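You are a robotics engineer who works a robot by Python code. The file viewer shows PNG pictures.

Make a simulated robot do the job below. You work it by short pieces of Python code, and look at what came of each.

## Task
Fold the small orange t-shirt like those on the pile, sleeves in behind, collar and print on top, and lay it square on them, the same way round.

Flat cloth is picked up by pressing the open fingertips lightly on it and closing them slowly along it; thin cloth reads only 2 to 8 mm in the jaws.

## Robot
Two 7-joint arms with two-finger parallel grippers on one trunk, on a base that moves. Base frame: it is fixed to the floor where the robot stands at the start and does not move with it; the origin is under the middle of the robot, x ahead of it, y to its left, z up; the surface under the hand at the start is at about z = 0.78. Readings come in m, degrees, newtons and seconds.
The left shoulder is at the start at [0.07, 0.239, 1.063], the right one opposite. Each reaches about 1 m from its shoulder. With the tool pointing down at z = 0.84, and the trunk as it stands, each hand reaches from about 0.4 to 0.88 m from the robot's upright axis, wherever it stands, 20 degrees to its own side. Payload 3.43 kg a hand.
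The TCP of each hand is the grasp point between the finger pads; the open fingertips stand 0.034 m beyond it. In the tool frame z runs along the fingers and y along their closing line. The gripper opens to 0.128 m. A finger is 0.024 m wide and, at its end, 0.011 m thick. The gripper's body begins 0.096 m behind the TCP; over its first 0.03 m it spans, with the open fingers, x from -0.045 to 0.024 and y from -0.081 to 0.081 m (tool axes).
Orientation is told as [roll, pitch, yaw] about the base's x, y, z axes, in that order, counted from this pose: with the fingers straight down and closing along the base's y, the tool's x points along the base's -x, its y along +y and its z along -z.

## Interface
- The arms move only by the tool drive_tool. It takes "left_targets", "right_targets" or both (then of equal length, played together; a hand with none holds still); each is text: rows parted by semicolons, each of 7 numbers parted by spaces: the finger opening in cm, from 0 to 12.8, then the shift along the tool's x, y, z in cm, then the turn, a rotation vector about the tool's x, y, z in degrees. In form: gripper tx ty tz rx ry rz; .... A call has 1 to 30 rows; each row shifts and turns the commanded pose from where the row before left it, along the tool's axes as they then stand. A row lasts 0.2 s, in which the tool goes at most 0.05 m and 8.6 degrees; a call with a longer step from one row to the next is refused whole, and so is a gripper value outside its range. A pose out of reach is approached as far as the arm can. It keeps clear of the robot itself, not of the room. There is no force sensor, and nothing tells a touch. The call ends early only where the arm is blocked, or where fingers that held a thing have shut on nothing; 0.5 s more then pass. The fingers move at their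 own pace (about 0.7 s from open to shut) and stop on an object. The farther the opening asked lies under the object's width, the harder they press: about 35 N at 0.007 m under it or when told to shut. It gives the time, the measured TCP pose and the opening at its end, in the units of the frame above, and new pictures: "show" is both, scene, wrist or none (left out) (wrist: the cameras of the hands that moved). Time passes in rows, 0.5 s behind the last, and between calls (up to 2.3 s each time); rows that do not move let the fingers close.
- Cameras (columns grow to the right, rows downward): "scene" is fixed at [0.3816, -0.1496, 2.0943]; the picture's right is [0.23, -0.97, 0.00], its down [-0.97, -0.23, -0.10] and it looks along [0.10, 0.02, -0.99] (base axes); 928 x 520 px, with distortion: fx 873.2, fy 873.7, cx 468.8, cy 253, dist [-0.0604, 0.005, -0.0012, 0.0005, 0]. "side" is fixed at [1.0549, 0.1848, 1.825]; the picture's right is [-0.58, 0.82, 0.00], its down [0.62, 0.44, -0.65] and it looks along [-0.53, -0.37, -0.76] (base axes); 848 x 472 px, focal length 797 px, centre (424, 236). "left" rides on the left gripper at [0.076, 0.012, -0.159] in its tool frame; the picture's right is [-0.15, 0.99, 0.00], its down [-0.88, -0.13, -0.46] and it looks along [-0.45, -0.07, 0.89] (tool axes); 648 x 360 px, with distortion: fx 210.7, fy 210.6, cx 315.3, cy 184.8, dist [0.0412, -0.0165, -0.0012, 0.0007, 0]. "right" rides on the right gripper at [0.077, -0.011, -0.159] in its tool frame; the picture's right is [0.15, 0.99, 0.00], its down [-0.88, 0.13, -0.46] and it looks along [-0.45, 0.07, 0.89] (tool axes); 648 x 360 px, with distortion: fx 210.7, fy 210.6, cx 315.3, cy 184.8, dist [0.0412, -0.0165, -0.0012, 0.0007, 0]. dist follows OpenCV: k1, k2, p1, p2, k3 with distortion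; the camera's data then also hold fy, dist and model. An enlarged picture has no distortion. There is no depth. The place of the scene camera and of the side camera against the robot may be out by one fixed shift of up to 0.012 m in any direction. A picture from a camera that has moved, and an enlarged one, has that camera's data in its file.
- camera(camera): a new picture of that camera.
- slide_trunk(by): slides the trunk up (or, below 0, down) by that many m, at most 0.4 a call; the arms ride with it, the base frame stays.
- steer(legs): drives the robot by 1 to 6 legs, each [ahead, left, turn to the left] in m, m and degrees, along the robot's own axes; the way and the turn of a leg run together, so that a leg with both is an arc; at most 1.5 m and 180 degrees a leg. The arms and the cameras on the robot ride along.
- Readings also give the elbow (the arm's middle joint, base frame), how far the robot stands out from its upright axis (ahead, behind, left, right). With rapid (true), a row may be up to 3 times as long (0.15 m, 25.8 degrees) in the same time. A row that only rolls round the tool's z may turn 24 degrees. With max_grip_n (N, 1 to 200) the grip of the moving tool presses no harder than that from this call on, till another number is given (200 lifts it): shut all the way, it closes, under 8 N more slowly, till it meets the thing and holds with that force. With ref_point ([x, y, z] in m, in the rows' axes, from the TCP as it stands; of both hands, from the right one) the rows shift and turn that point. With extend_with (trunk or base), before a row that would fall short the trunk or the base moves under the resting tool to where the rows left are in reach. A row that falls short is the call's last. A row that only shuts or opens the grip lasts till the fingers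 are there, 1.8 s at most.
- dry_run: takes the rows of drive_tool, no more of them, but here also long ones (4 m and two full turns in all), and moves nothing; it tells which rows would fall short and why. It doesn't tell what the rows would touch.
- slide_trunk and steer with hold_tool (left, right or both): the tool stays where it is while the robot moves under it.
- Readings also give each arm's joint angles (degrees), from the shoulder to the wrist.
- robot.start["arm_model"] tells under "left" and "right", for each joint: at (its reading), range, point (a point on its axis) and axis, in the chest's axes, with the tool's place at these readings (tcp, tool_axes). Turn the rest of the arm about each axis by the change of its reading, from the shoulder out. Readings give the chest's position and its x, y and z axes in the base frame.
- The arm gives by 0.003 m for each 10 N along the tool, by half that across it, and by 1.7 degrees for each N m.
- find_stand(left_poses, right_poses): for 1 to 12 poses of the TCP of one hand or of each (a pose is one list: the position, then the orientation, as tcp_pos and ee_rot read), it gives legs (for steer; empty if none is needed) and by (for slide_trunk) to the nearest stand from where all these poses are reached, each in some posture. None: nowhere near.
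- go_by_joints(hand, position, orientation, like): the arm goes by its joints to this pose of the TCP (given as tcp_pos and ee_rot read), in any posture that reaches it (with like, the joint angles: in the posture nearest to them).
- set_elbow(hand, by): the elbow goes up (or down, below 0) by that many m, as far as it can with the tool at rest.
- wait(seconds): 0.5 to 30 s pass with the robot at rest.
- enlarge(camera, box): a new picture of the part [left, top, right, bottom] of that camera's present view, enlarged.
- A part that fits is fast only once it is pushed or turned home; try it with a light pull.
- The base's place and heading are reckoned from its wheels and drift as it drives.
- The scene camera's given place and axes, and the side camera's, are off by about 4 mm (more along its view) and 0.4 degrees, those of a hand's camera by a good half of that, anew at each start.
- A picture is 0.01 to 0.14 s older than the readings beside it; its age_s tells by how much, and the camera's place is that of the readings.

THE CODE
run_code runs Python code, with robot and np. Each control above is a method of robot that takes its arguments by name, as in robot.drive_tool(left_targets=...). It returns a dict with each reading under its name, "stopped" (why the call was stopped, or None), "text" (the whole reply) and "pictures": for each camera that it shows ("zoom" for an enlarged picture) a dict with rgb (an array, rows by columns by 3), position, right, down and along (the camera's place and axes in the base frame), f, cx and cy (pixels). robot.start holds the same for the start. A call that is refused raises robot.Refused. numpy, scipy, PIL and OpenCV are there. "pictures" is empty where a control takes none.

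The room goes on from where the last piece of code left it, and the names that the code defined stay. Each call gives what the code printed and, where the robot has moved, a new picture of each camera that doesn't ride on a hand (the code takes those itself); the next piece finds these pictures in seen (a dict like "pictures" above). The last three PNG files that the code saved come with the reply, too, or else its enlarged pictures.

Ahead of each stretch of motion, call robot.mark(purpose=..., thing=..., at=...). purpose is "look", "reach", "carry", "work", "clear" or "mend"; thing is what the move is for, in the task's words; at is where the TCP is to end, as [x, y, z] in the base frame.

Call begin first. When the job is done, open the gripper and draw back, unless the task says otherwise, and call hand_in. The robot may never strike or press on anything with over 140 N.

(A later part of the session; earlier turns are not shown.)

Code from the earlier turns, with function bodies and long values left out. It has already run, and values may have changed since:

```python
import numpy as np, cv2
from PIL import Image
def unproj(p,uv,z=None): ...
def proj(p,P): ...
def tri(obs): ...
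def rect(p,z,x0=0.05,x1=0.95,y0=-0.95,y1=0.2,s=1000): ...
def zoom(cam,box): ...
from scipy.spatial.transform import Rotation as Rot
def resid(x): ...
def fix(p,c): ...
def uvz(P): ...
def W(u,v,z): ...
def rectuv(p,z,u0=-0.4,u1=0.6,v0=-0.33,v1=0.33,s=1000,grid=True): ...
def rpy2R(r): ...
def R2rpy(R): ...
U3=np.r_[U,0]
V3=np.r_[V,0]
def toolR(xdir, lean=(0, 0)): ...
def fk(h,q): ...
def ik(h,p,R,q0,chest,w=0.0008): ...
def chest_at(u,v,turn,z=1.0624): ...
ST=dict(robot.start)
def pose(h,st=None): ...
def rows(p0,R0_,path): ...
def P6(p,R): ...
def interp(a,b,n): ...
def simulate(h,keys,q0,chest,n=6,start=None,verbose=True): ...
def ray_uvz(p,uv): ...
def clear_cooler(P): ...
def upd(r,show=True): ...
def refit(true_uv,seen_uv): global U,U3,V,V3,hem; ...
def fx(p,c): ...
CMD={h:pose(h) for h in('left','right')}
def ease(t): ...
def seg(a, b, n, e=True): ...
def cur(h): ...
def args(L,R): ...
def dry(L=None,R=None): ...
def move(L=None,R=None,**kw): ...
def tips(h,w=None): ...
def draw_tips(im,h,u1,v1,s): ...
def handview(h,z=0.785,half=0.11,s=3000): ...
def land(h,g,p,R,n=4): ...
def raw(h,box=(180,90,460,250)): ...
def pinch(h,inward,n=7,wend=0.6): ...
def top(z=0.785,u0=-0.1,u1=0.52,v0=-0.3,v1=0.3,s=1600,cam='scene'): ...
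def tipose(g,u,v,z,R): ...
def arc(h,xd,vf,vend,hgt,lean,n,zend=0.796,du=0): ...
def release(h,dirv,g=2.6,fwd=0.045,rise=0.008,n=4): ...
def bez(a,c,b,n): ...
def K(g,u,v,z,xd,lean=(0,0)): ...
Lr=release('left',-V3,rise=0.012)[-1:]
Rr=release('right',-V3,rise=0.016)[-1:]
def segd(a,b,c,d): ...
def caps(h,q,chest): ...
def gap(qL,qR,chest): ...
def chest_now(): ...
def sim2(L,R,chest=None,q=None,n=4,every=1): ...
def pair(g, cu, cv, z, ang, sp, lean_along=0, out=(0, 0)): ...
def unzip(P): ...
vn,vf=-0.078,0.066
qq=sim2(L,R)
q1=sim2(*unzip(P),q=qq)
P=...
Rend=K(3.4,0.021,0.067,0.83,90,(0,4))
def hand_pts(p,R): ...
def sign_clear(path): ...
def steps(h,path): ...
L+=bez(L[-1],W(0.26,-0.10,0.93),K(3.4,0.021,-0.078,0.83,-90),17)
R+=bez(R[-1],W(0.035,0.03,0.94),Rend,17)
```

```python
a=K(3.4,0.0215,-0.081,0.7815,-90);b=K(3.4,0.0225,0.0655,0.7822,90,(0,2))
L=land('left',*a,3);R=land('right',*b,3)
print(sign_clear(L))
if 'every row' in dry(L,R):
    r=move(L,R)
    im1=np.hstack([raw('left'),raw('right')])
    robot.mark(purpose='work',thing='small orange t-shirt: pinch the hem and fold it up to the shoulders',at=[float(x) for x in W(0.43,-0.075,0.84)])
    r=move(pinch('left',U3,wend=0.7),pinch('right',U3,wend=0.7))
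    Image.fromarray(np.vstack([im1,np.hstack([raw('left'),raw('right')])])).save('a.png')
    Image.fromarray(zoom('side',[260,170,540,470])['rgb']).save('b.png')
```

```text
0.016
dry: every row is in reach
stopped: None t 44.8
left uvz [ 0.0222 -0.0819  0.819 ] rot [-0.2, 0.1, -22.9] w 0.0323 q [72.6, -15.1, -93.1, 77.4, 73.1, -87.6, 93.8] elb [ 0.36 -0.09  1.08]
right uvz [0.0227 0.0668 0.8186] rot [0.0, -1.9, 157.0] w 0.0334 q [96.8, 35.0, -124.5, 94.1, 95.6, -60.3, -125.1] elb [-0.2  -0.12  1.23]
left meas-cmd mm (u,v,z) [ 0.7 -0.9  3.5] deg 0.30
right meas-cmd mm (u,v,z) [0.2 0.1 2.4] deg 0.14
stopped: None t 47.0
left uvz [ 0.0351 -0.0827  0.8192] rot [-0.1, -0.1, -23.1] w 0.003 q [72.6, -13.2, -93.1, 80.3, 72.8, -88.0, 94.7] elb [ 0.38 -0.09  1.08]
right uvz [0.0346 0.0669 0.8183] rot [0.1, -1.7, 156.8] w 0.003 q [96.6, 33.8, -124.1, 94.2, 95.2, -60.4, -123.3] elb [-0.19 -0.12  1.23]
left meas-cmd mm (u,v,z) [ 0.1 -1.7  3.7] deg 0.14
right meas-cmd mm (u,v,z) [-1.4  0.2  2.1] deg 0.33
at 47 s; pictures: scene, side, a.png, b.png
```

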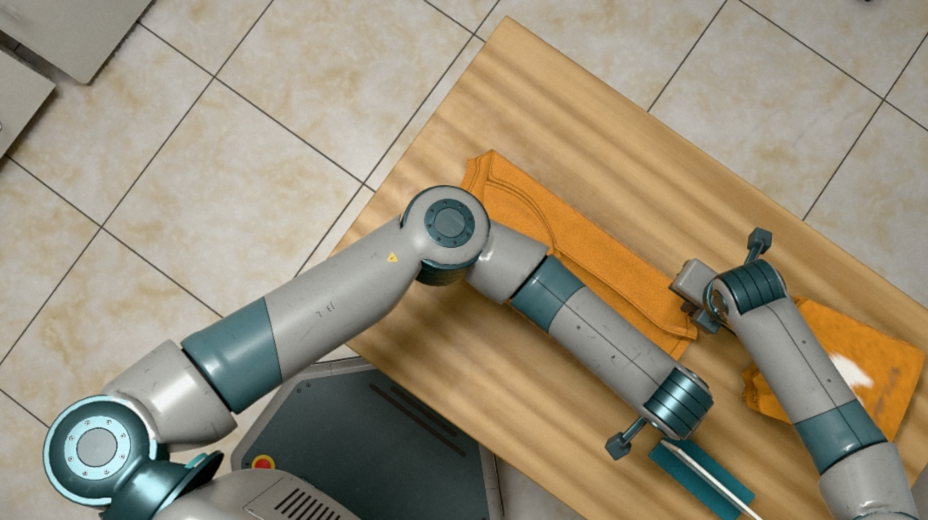

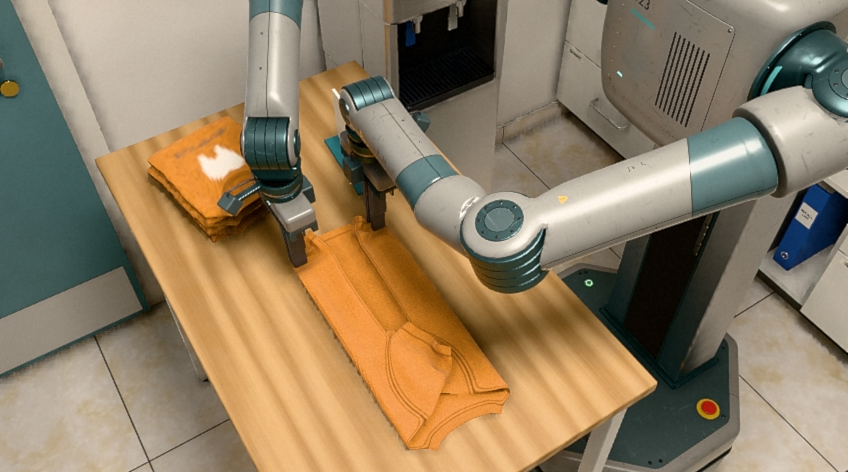

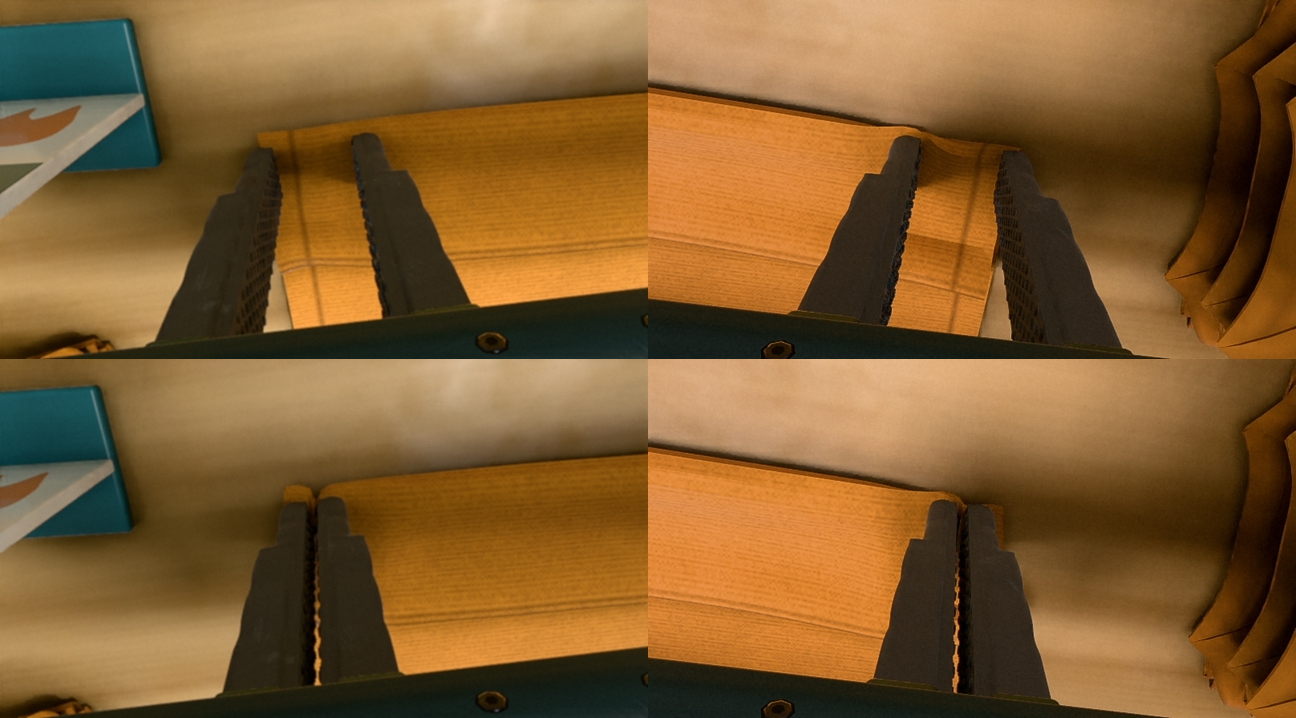

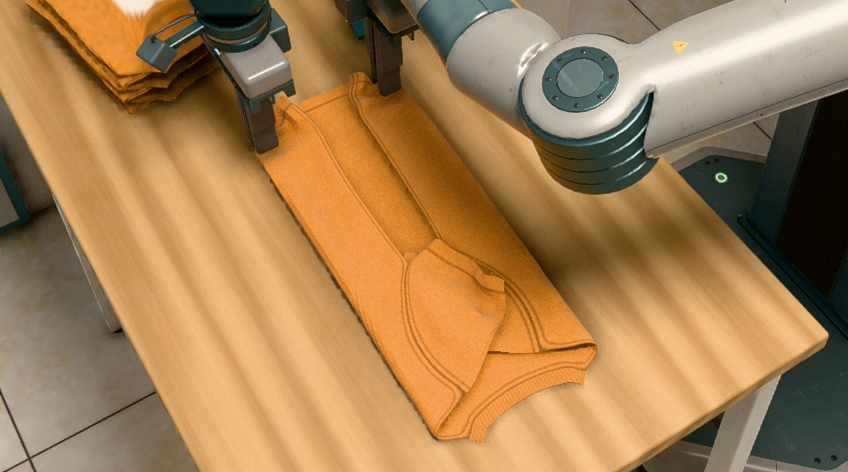

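```python
def arcu(h,xd,uend,vend,hgt,lean_u,lv0,lv1,n,zend):
    g,p,R=cur(h);u0,v0,z0=uvz(p+R[:,2]*0.034);out=[]
    for t in np.linspace(0,1,n+1)[1:]:
        s=0.5*t+0.5*ease(t);th=np.pi*s;c=(1-np.cos(th))/2*0.55+0.45*s
        k=ease(min(1,s*2.5))
        out.append(K(0,u0+(uend-u0)*c,v0+(vend-v0)*s,z0+(zend-z0)*min(1,s*4)+hgt*np.sin(th),xd,(lean_u*ease(s),lv0+(lv1-lv0)*k)))
    return out
LA=arcu('left',-90,0.420,-0.071,0.135,10,0,-6,26,0.806);RA=arcu('right',90,0.420,0.0745,0.135,10,2,0,26,0.806)
print(steps('left',LA),steps('right',RA))
if 'every row' in dry(LA,RA):
    r=move(LA[:7],RA[:7])
    Image.fromarray(np.hstack([raw('left',(140,40,500,300)),raw('right',(140,40,500,300))])).save('a.png')
    Image.fromarray(zoom('side',[260,150,500,330])['rgb']).save('b.png')
    Image.fromarray(zoom('scene',[580,240,780,430])['rgb']).save('c.png')
```

```text
[0.025 1.029] [0.025 0.718]
dry: every row is in reach
stopped: None t 49.5
left uvz [ 0.1013 -0.082   0.926 ] rot [-1.2, -3.4, -23.0] w 0.003 q [80.9, -3.9, -86.5, 98.8, 77.8, -94.9, 102.2] elb [ 0.44 -0.06  1.14]
right uvz [0.1011 0.0684 0.9242] rot [1.2, -0.7, 156.8] w 0.003 q [105.3, 28.7, -119.5, 97.7, 101.1, -68.3, -117.1] elb [-0.15 -0.1   1.29]
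left meas-cmd mm (u,v,z) [ 1.7 -1.2  1.3] deg 0.17
right meas-cmd mm (u,v,z) [ 0.6  0.4 -0.6] deg 0.17
at 50 s; pictures: scene, side, a.png, b.png, c.png
```

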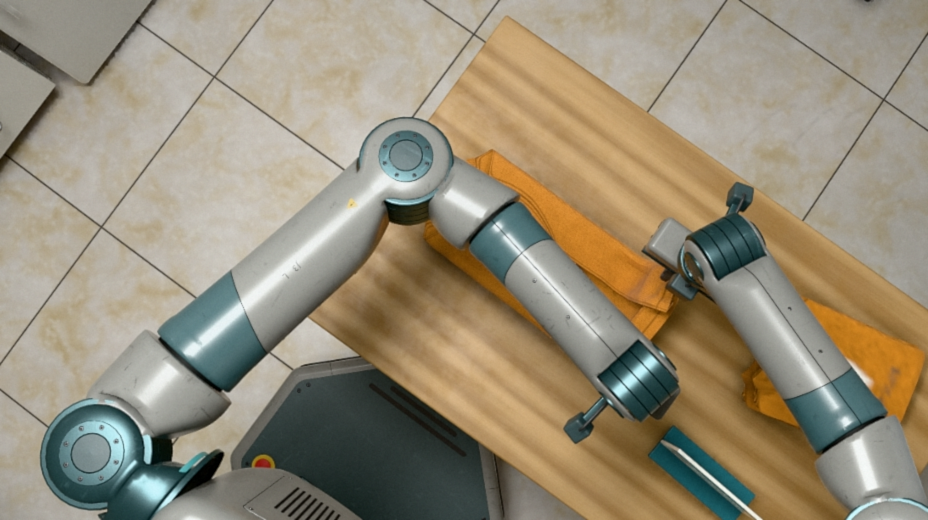

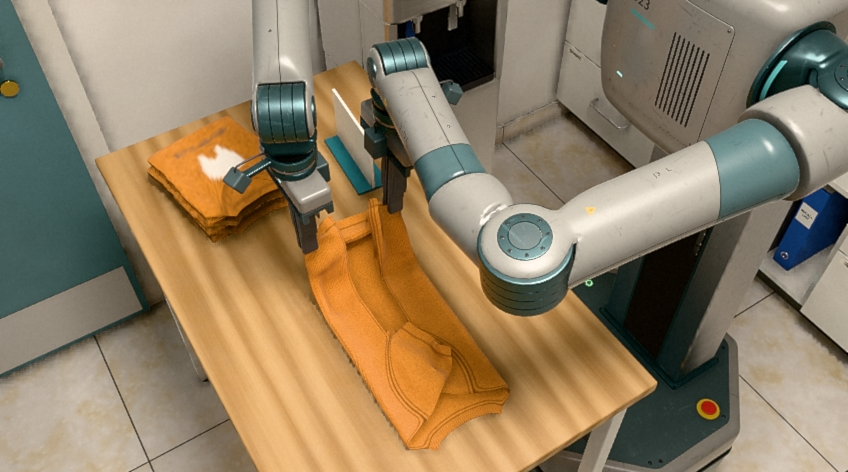

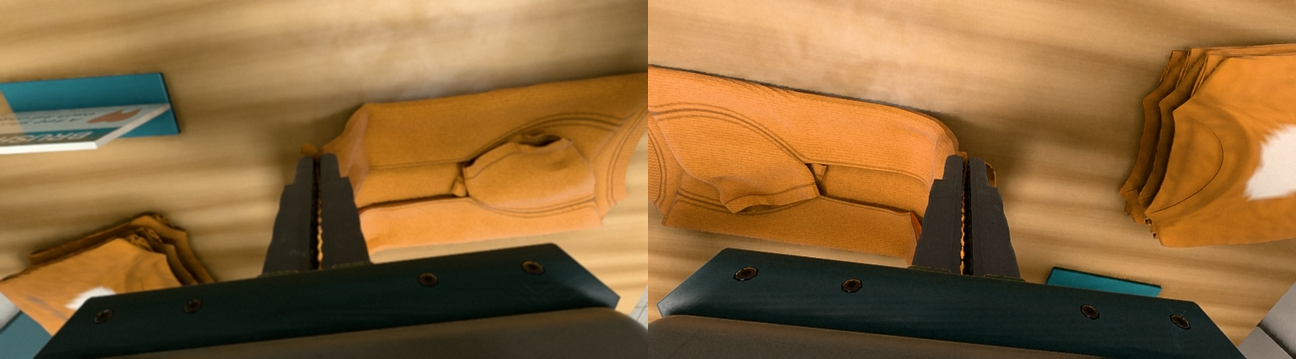

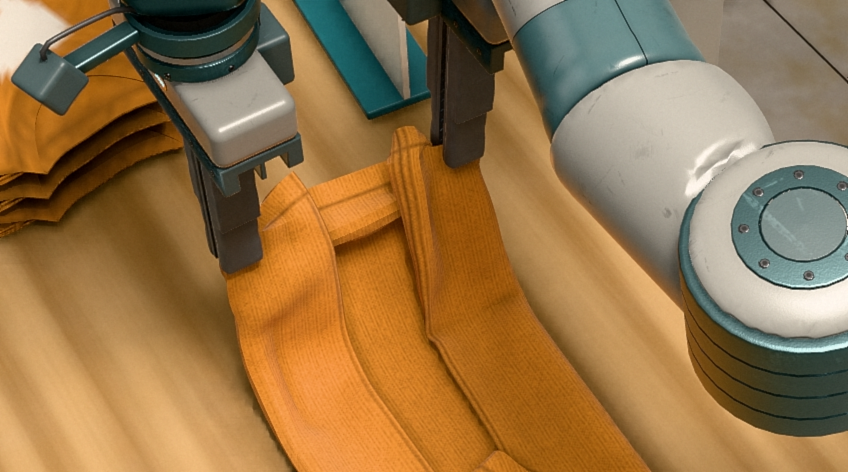

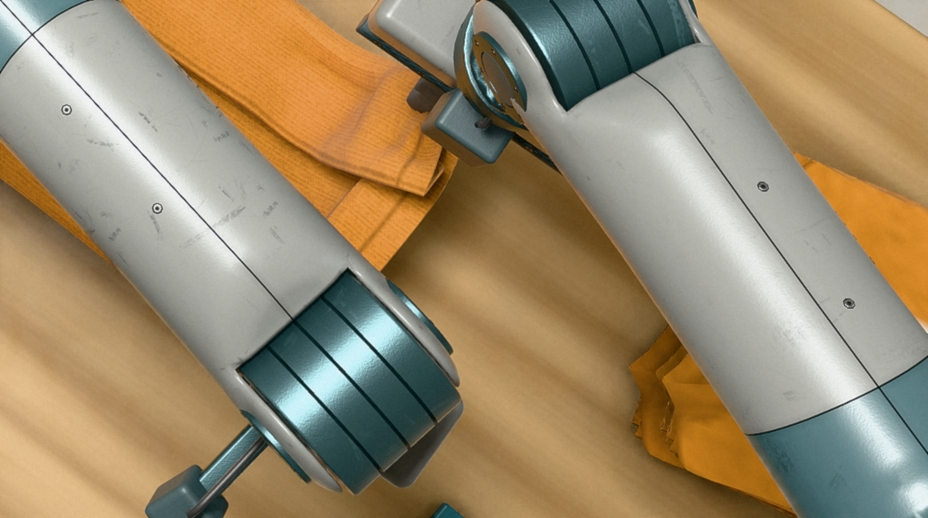

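```python
r=move(LA[7:],RA[7:])
Image.fromarray(np.hstack([raw('left',(100,40,540,300)),raw('right',(100,40,540,300))])).save('a.png')
Image.fromarray(zoom('side',[320,280,560,470])['rgb']).save('b.png')
Image.fromarray(top(0.795,0.12,0.53,-0.16,0.16,2400)).save('c.png')
```

```text
stopped: None t 54.6
left uvz [ 0.4268 -0.0759  0.8392] rot [-10.2, -6.1, -22.4] w 0.003 q [67.4, 46.8, -85.8, 128.8, 65.3, -79.1, 82.5] elb [ 0.8  -0.18  1.08]
right uvz [0.4286 0.0745 0.8389] rot [10.1, 0.1, 156.8] w 0.003 q [89.5, -18.3, -116.6, 51.7, 102.4, -78.3, -112.0] elb [ 0.19 -0.08  1.18]
left meas-cmd mm (u,v,z) [ 0.9 -1.4 -0.1] deg 0.26
right meas-cmd mm (u,v,z) [ 2.7  0.  -0.6] deg 0.17
at 55 s; pictures: scene, side, a.png, b.png, c.png
```

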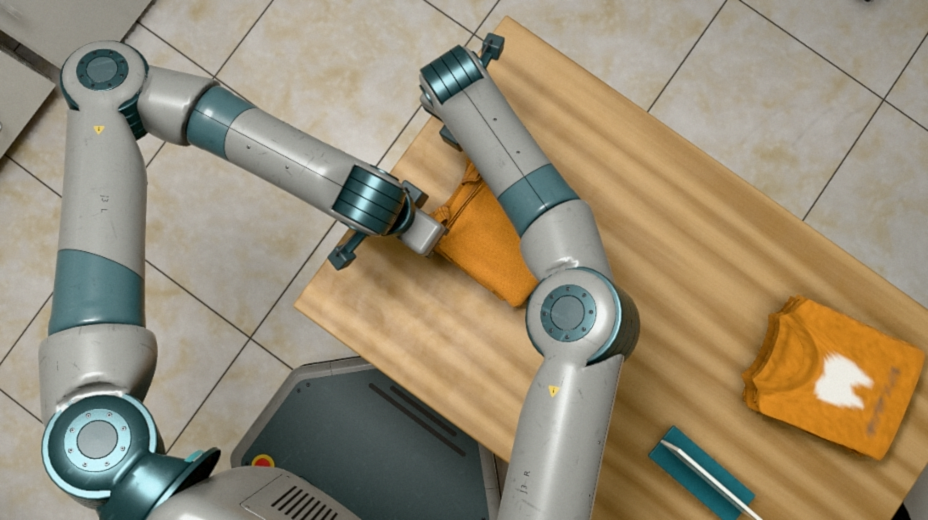

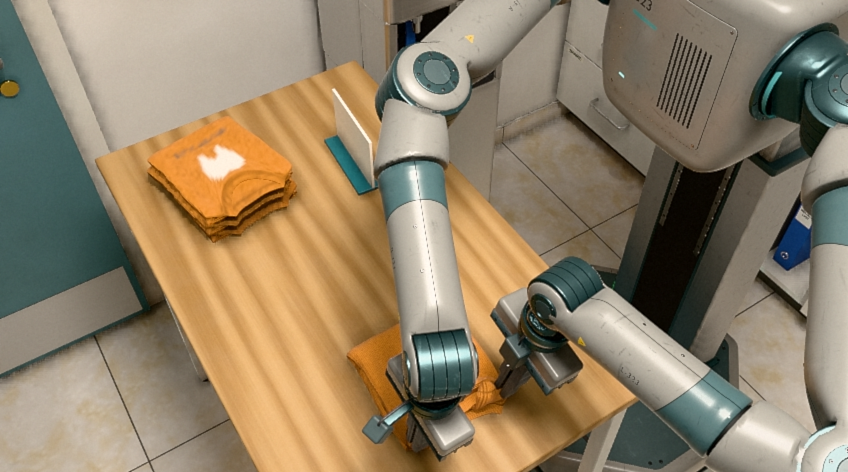

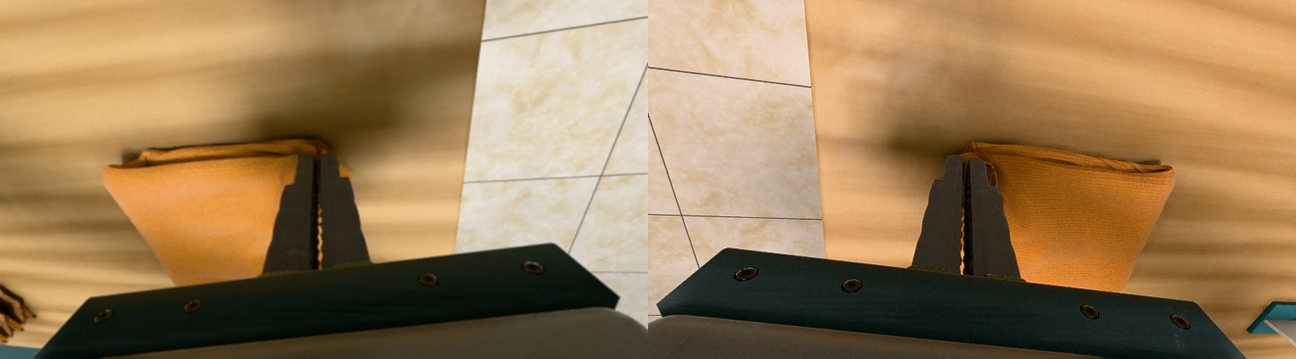

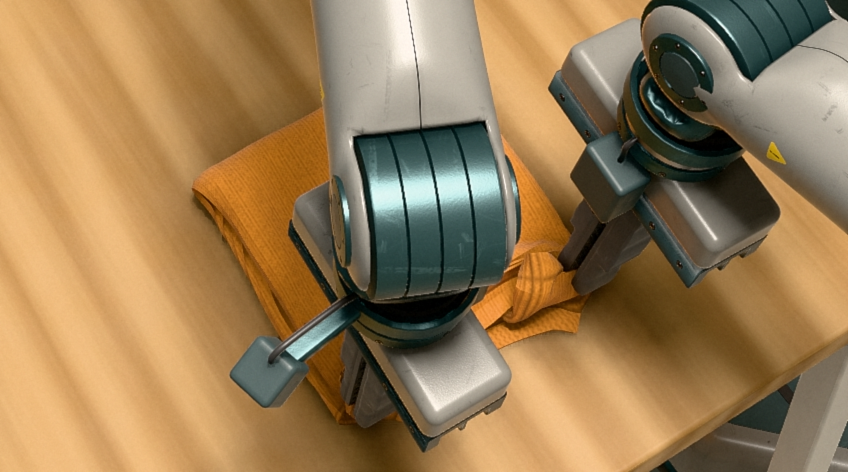

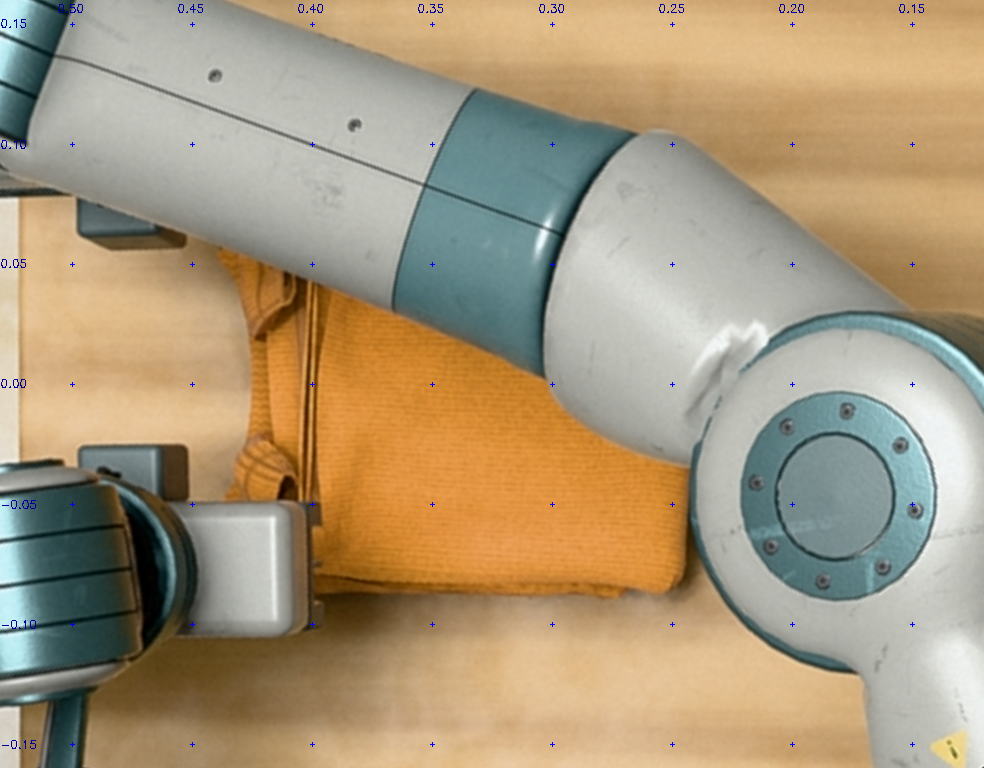

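```python
def rel2(h,xd,v,lv):
    g,p,R=cur(h);u0,v0,z0=uvz(p+R[:,2]*0.034)
    P=[K(1.4,u0+0.005,v0,z0+0.001,xd,(9,lv)),K(2.4,u0+0.010,v0,z0+0.003,xd,(7,lv)),K(3.2,u0+0.016,v0,z0+0.007,xd,(5,lv)),K(3.2,u0+0.026,v0,z0+0.014,xd,(2,lv)),K(3.2,u0+0.031,v0,z0+0.03,xd,(0,lv))]
    return P+bez(P[-1],W(u0+0.015,v0,0.925),K(3.2,0.273,v,0.845,xd,(0,lv/3)),10)
L=rel2('left',-90,-0.069,-6);R=rel2('right',90,0.072,0)
print(steps('left',L),steps('right',R))
robot.mark(purpose='reach',thing='small orange t-shirt, the folded edge',at=[float(x) for x in W(0.273,-0.069,0.825)])
if 'every row' in dry(L,R):
    r=move(L,R)
    Image.fromarray(np.hstack([handview('left',0.797),handview('right',0.797)])).save('a.png')
    Image.fromarray(zoom('side',[320,280,560,470])['rgb']).save('b.png')
    Image.fromarray(top(0.795,0.12,0.53,-0.16,0.16,2400)).save('c.png')
```

```text
[0.029 2.999] [0.029 3.   ]
dry: every row is in reach
stopped: None t 59.0
left uvz [ 0.2732 -0.0718  0.8797] rot [-0.2, -2.0, -22.9] w 0.0323 q [75.0, 18.7, -86.6, 116.2, 74.4, -95.0, 96.9] elb [ 0.61 -0.08  1.1 ]
right uvz [0.2723 0.0723 0.8782] rot [0.0, 0.0, 156.9] w 0.0319 q [97.2, 9.5, -114.7, 85.8, 99.1, -67.2, -107.5] elb [-0.02 -0.06  1.24]
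left meas-cmd mm (u,v,z) [ 0.2 -1.6  0.7] deg 0.28
right meas-cmd mm (u,v,z) [-0.7  0.3 -0.8] deg 0.00
at 59 s; pictures: scene, side, a.png, b.png, c.png
```

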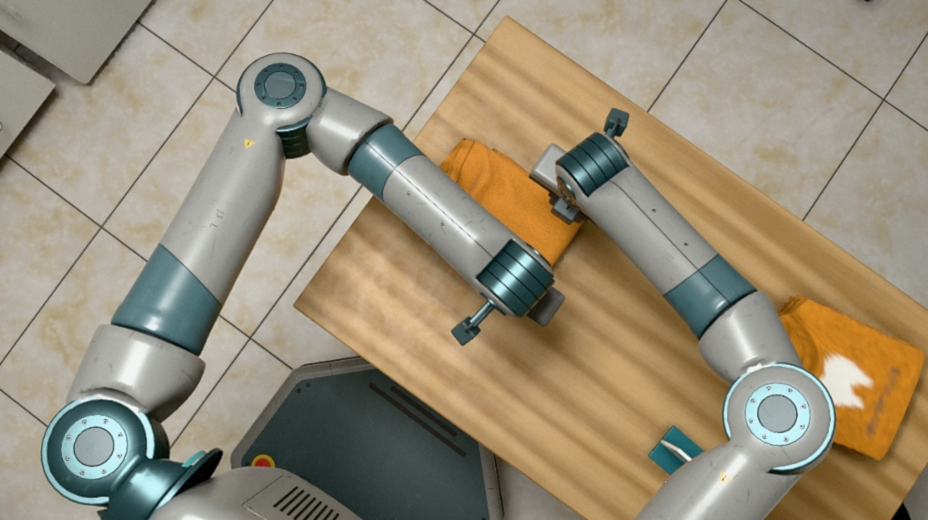

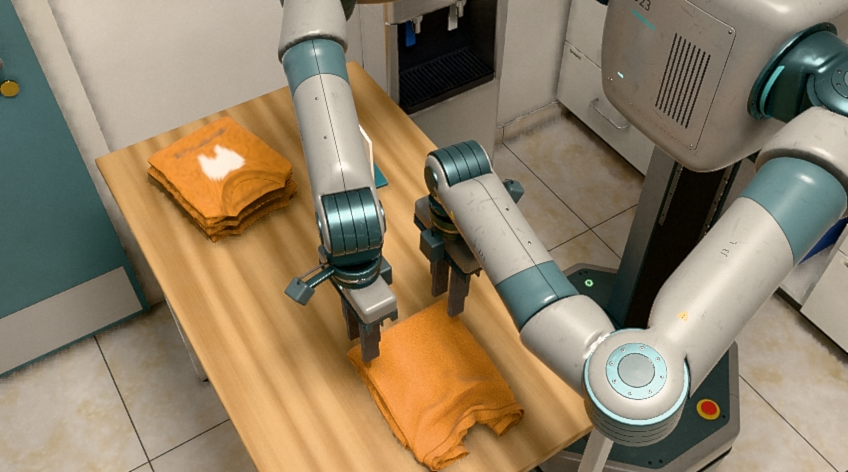

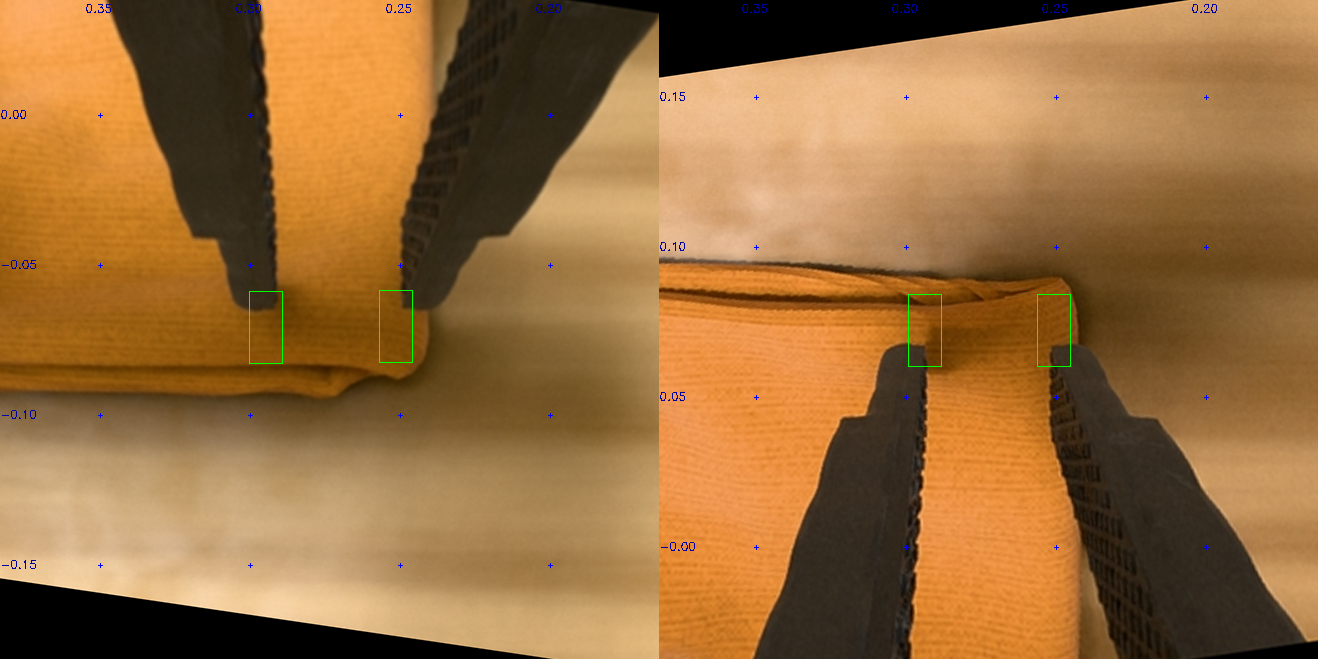

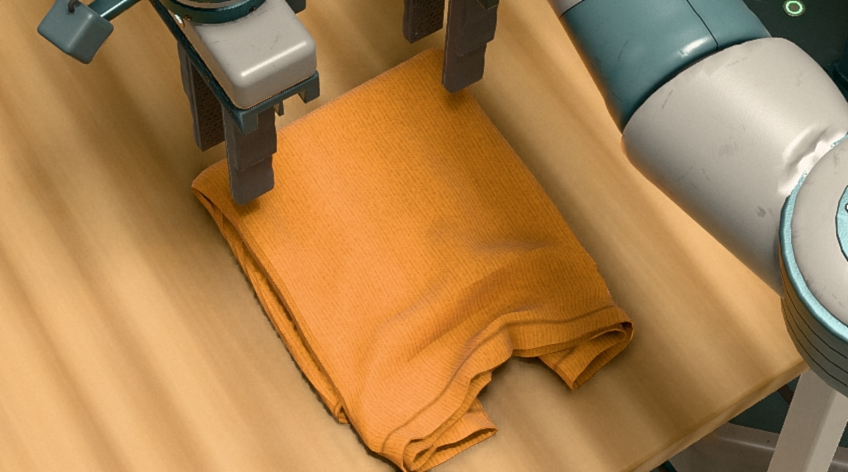

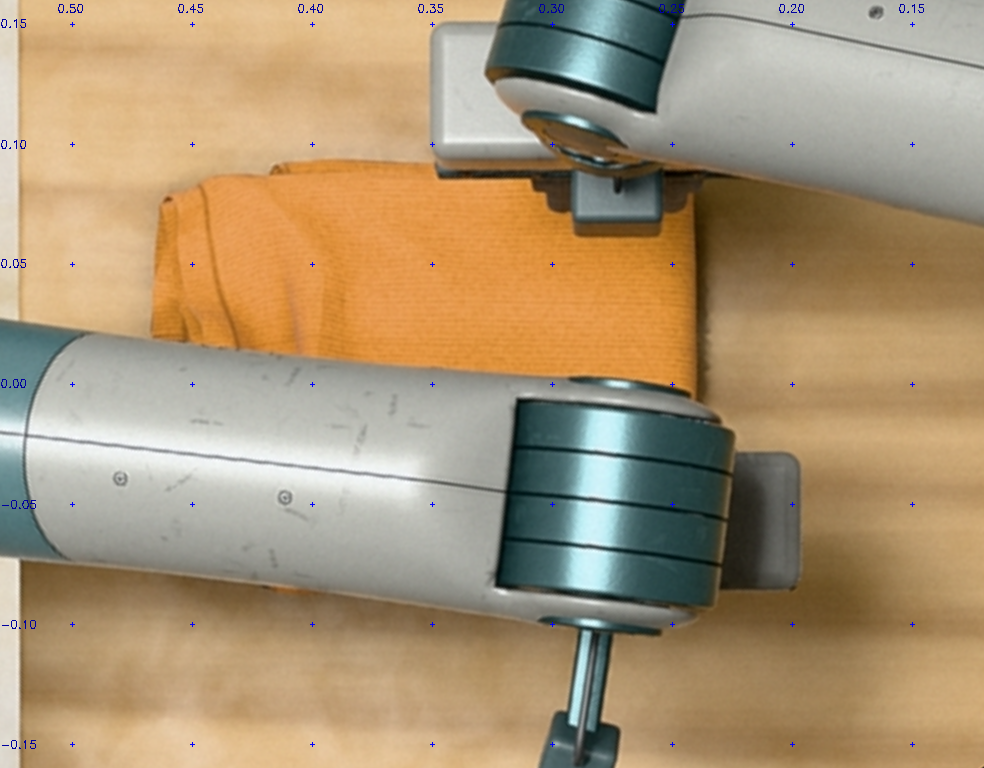

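```python
a=K(3.0,0.266,-0.066,0.7875,-90);b=K(3.0,0.2675,0.0665,0.7885,90)
L=land('left',*a,3);R=land('right',*b,3)
if 'every row' in dry(L,R):
    r=move(L,R)
    im1=np.hstack([raw('left'),raw('right')])
    Image.fromarray(im1).save('a.png')
    Image.fromarray(zoom('side',[320,280,560,470])['rgb']).save('b.png')
```

```text
dry: every row is in reach
stopped: None t 60.4
left uvz [ 0.2663 -0.0678  0.8244] rot [-0.2, -0.1, -22.8] w 0.0293 q [70.2, 17.8, -89.4, 110.6, 70.1, -91.4, 93.2] elb [ 0.6  -0.09  1.06]
right uvz [0.2672 0.0668 0.8243] rot [0.0, -0.1, 156.9] w 0.0289 q [92.3, 9.1, -116.9, 84.5, 95.2, -63.8, -106.8] elb [-0.01 -0.06  1.21]
left meas-cmd mm (u,v,z) [ 0.3 -1.8  2.9] deg 0.37
right meas-cmd mm (u,v,z) [-0.3  0.3  1.8] deg 0.10
at 61 s; pictures: scene, side, a.png, b.png
```

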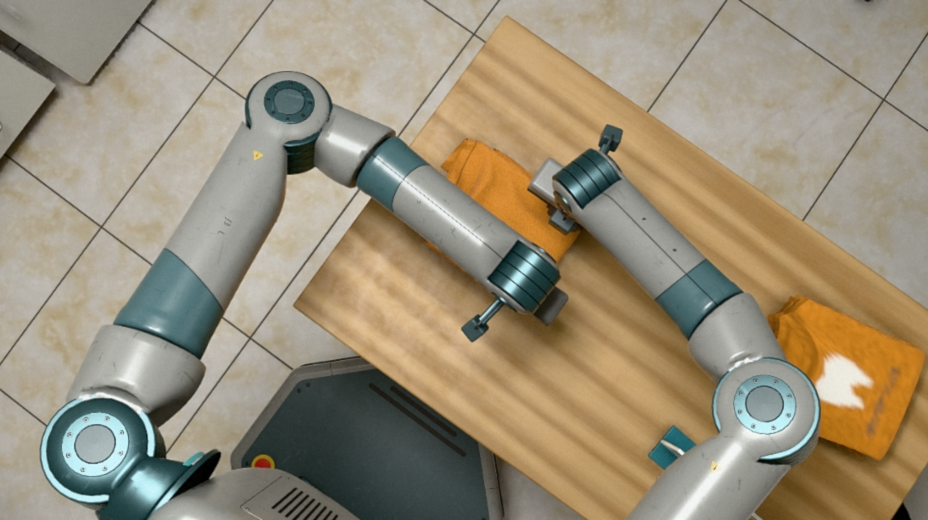

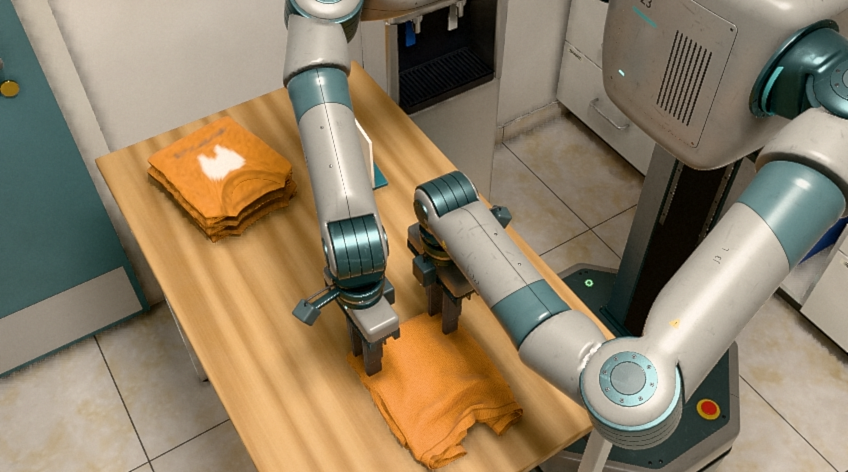

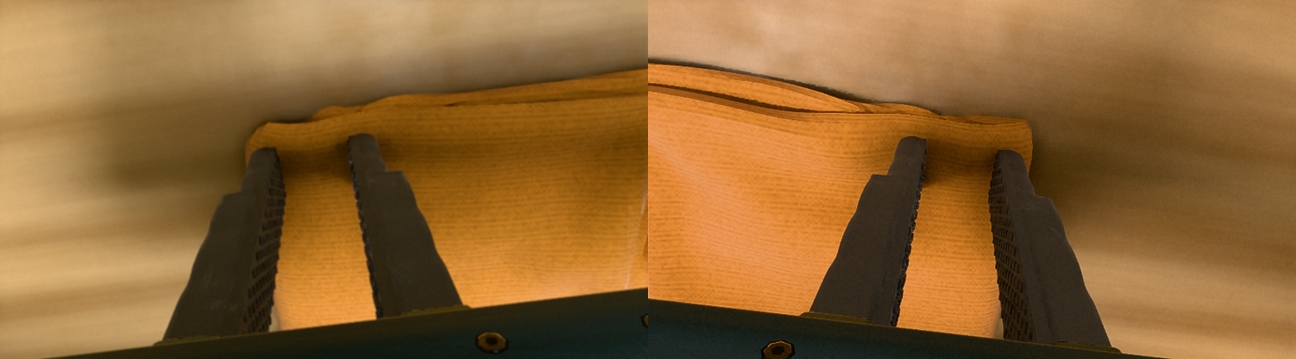

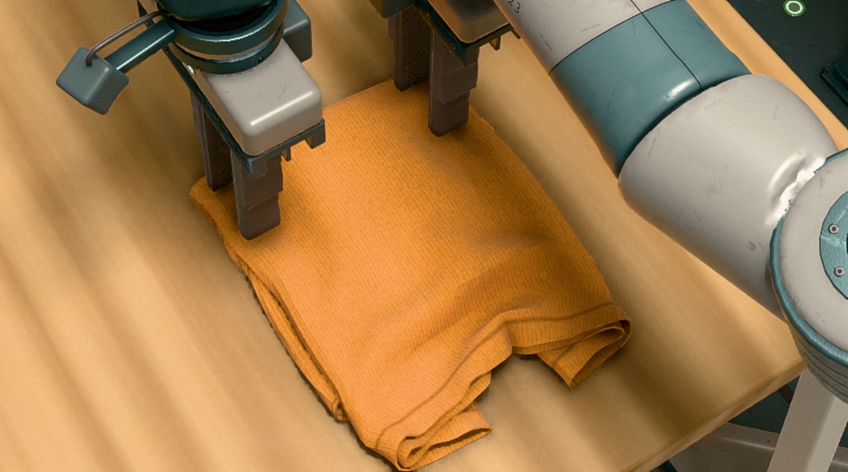

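```python
robot.mark(purpose='work',thing='small orange t-shirt: pinch the folded edge',at=[float(x) for x in W(0.254,-0.066,0.822)])
r=move(pinch('left',-U3,wend=0.6),pinch('right',-U3,wend=0.6))
Image.fromarray(np.hstack([raw('left'),raw('right')])).save('a.png')
Image.fromarray(zoom('side',[320,280,560,470])['rgb']).save('b.png')
```

```text
stopped: None t 62.5
left uvz [ 0.255  -0.0672  0.8239] rot [0.1, 0.0, -22.9] w 0.0027 q [70.1, 16.1, -89.4, 109.3, 70.1, -91.8, 93.4] elb [ 0.59 -0.08  1.06]
right uvz [0.2558 0.0661 0.824 ] rot [-0.1, 0.3, 157.0] w 0.0027 q [92.5, 10.7, -117.1, 86.1, 94.2, -63.4, -106.6] elb [-0.03 -0.06  1.21]
left meas-cmd mm (u,v,z) [ 1.  -1.2  2.4] deg 0.22
right meas-cmd mm (u,v,z) [ 0.3 -0.4  1.5] deg 0.33
at 63 s; pictures: scene, side, a.png, b.png
```

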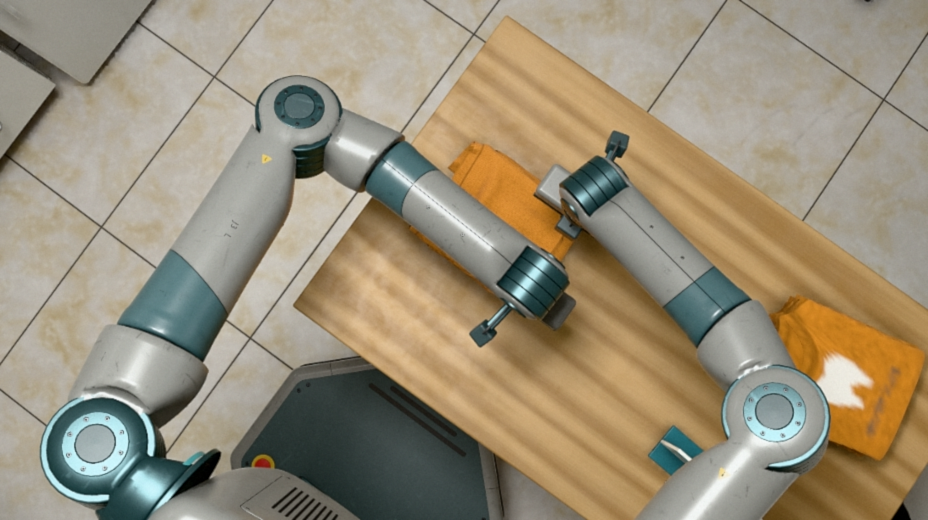

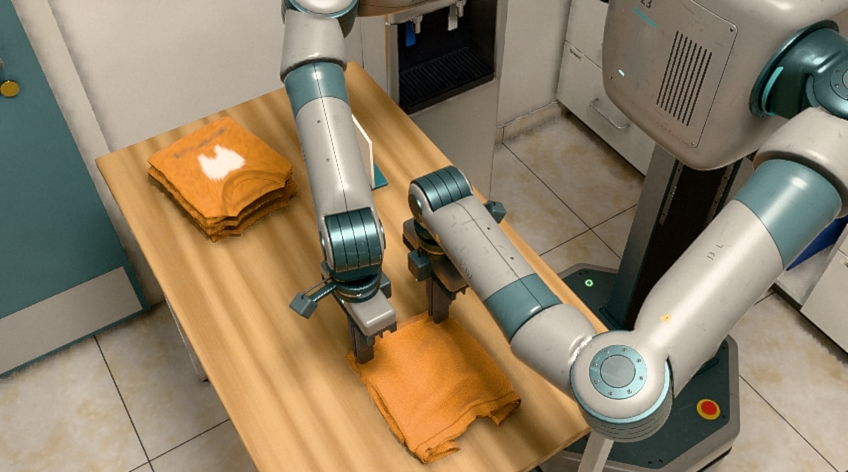

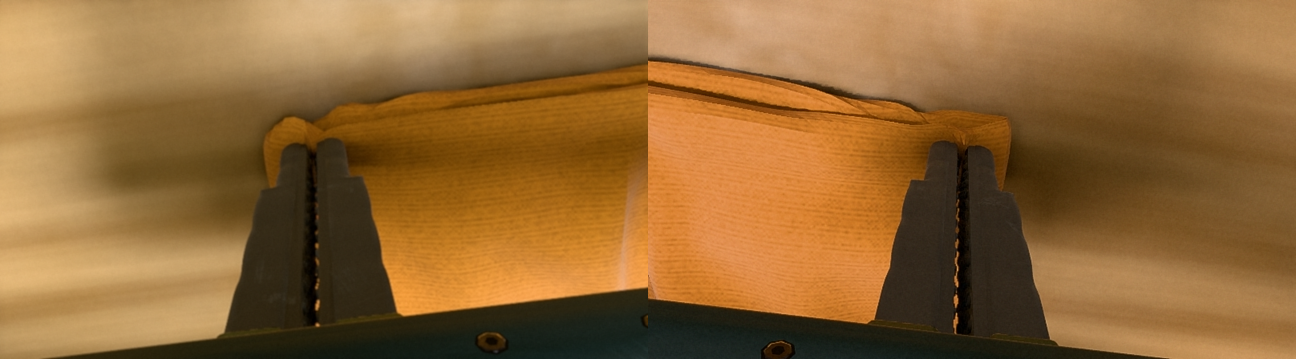

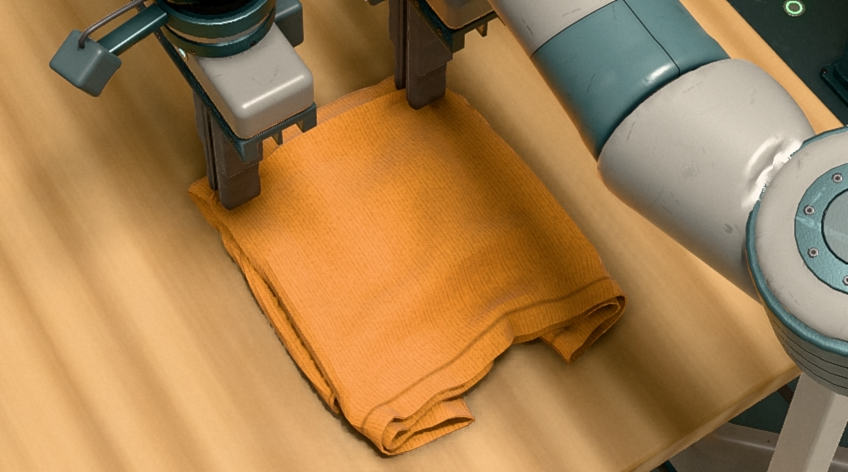

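```python
sdn=fx(seen['side'],'side')
for z in(0.2,0.25,0.3): print('mast',z,[uvz(unproj(sdn,uv,z)[0]).round(3) for uv in[(603,318),(675,388),(715,345)]])
print('robot',uvz([*ST['robot x, y, heading'][:2],0]).round(3),ST['robot x, y, heading'],ST['chest position'])
SP=0.1335
P=[pair(0,0.36,0,1.0,-90,SP,0,(3,3)),pair(0,0.40,-0.01,1.02,-45,SP,0,(3,3)),pair(0,0.43,-0.02,1.02,0,SP,0,(3,3)),pair(0,0.44,-0.03,1.02,25,SP,0,(3,3))]
q1=sim2(*unzip(P));dry(*unzip(P))
for st in[(0.15,-0.45,-50,1.30),(0.15,-0.45,-60,1.30),(0.15,-0.45,-55,1.36),(0.17,-0.47,-60,1.30)]:
    print(st);ch=chest_at(*st)
    P=[pair(0,-0.06,0.071,1.05,78,SP,0,(3,3)),pair(0,-0.17,0.095,0.96,78,SP,0,(2,2)),pair(0,-0.288,0.120,0.852,78,SP,0,(0,2)),pair(0,-0.288,0.12,0.852,78,SP,20,(0,2))]
    sim2(*unzip(P),chest=ch,q=q1)
```

```text
mast 0.2 [array([ 0.143, -0.633,  0.2  ]), array([ 0.38 , -0.645,  0.2  ]), array([ 0.346, -0.808,  0.2  ])]
mast 0.25 [array([ 0.164, -0.603,  0.25 ]), array([ 0.394, -0.615,  0.25 ]), array([ 0.361, -0.772,  0.25 ])]
mast 0.3 [array([ 0.185, -0.573,  0.3  ]), array([ 0.408, -0.584,  0.3  ]), array([ 0.376, -0.737,  0.3  ])]
robot [ 0.269 -0.552  0.   ] [0.019, -0.006, -23.6] [0.0238, -0.0074, 1.2056]
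0 L [  87.   29.  -76.  123.   92. -103.   94.] [ 0.69 -0.09  1.19] R [ 106.    0. -105.   73.  112.  -82. -111.] [ 0.06 -0.07  1.31] err 0.0 (np.float64(0.033), 'box', 'box') cooler 0.27
1 L [  86.   42.  -70.  124.   96. -103.   37.] [ 0.77 -0.14  1.19] R [ 112.    3. -109.   83.  117.  -75.  -63.] [ 0.04 -0.08  1.36] err 0.0 (np.float64(0.034), 'box', 'box') cooler 0.27
2 L [  84.   47.  -68.  116.   95. -105.  -20.] [ 0.8  -0.16  1.18] R [ 120.    2. -116.   95.  122.  -63.  -11.] [ 0.05 -0.11  1.41] err 0.0 (np.float64(0.034), 'box', 'box') cooler 0.27
3 L [  84.   45.  -68.  112.   95. -106.  -48.] [ 0.79 -0.15  1.18] R [ 127.   -2. -119.  101.  125.  -56.   18.] [ 0.08 -0.13  1.45] err 0.0 (np.float64(0.041), 'box', 'box') cooler 0.27
dry: every row is in reach
(0.15, -0.45, -50, 1.3)
0 L [  76.   58.  -69.  114.   90. -101.  -63.] [0.28 0.2  1.25] R [ 122.  -16. -121.   92.  125.  -52.   26.] [-0.23 -0.25  1.5 ] err 0.0 (np.float64(0.045), 'box', 'box') cooler 0.12
1 L [ 72.  43. -74.  95.  80. -94. -69.] [0.18 0.19 1.21] R [ 109.  -12. -129.   81.  121.  -52.   14.] [-0.28 -0.24  1.42] err 0.0 (np.float64(0.04), 'box', 'box') cooler 0.09
2 L [ 70.  24. -78.  62.  72. -84. -81.] [0.06 0.14 1.17] R [  92.  -10. -133.   57.  119.  -55.   -5.] [-0.31 -0.25  1.29] err 0.0 (np.float64(0.035), 'box', 'box') cooler 0.07
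3 L [  75.   -1.  -83.   10.   74.  -95. -107.] [-0.09  0.01  1.19] R [  79.  -13. -121.   23.  132.  -78.  -33.] [-0.28 -0.24  1.21] err 0.7 (np.float64(0.032), 'box', 'box') cooler 0.05
(0.15, -0.45, -60, 1.3)
0 L [ 74.  73. -68. 121.  92. -97. -61.] [0.28 0.22 1.27] R [ 104.  -20. -100.   84.  103.  -74.   29.] [-0.27 -0.28  1.39] err 0.0 (np.float64(0.044), 'box', 'box') cooler 0.09
1 L [ 70.  58. -73. 103.  82. -92. -65.] [0.18 0.21 1.22] R [  94.  -17. -107.   70.  100.  -72.   13.] [-0.29 -0.29  1.32] err 0.0 (np.float64(0.04), 'box', 'box') cooler 0.06
2 L [ 67.  40. -77.  74.  74. -83. -75.] [0.06 0.17 1.17] R [  77.  -20. -103.   38.   90.  -73.  -13.] [-0.27 -0.28  1.21] err 0.0 (np.float64(0.035), 'box', 'box') cooler 0.03
3 L [ 72.  24. -81.  43.  78. -99. -89.] [-0.05  0.11  1.18] R [ 73. -20. -90.  24.  97. -82. -30.] [-0.26 -0.28  1.19] err 3.3 (np.float64(0.039), 'box', 'box') cooler 0.02
(0.15, -0.45, -55, 1.36)
0 L [ 70.  66. -71. 117.  86. -93. -63.] [0.29 0.21 1.3 ] R [ 110.  -20. -117.   88.  113.  -56.   30.] [-0.25 -0.25  1.48] err 0.0 (np.float64(0.045), 'box', 'box') cooler 0.11
1 L [ 66.  50. -75.  97.  77. -88. -68.] [0.18 0.2  1.25] R [  98.  -16. -125.   73.  110.  -56.   14.] [-0.29 -0.26  1.4 ] err 0.0 (np.float64(0.04), 'box', 'box') cooler 0.08
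2 L [ 64.  30. -79.  63.  71. -79. -80.] [0.05 0.14 1.2 ] R [  80.  -17. -126.   40.  111.  -60.  -12.] [-0.27 -0.26  1.27] err 0.0 (np.float64(0.035), 'box', 'box') cooler 0.09
3 L [  70.    4.  -83.   10.   75.  -90. -106.] [-0.1   0.02  1.22] R [ 69. -20. -90.  13.  96. -79. -36.] [-0.24 -0.25  1.22] err 2.6 (np.float64(0.035), 'box', 'box') cooler 0.07
(0.17, -0.47, -60, 1.3)
0 L [ 74.  71. -68. 116.  92. -98. -64.] [0.29 0.2  1.27] R [ 97. -20. -95.  78.  97. -81.  25.] [-0.25 -0.29  1.35] err 0.0 (np.float64(0.044), 'box', 'box') cooler 0.09
1 L [ 70.  56. -73.  97.  81. -92. -69.] [0.18 0.19 1.22] R [  89.  -18. -101.   62.   94.  -78.    8.] [-0.27 -0.3   1.29] err 0.0 (np.float64(0.04), 'box', 'box') cooler 0.07
2 L [ 68.  37. -77.  66.  74. -83. -80.] [0.06 0.14 1.17] R [ 73. -20. -90.  34.  77. -76. -17.] [-0.24 -0.3   1.19] err 1.6 (np.float64(0.037), 'box', 'box') cooler 0.02
3 L [  73.   16.  -81.   23.   76.  -97. -101.] [-0.08  0.05  1.19] R [ 74. -20. -90.  22.  97. -80. -31.] [-0.24 -0.3   1.19] err 5.3 (np.float64(0.057), 'box', 'box') cooler 0.02
at 63 s; pictures: scene, side
```

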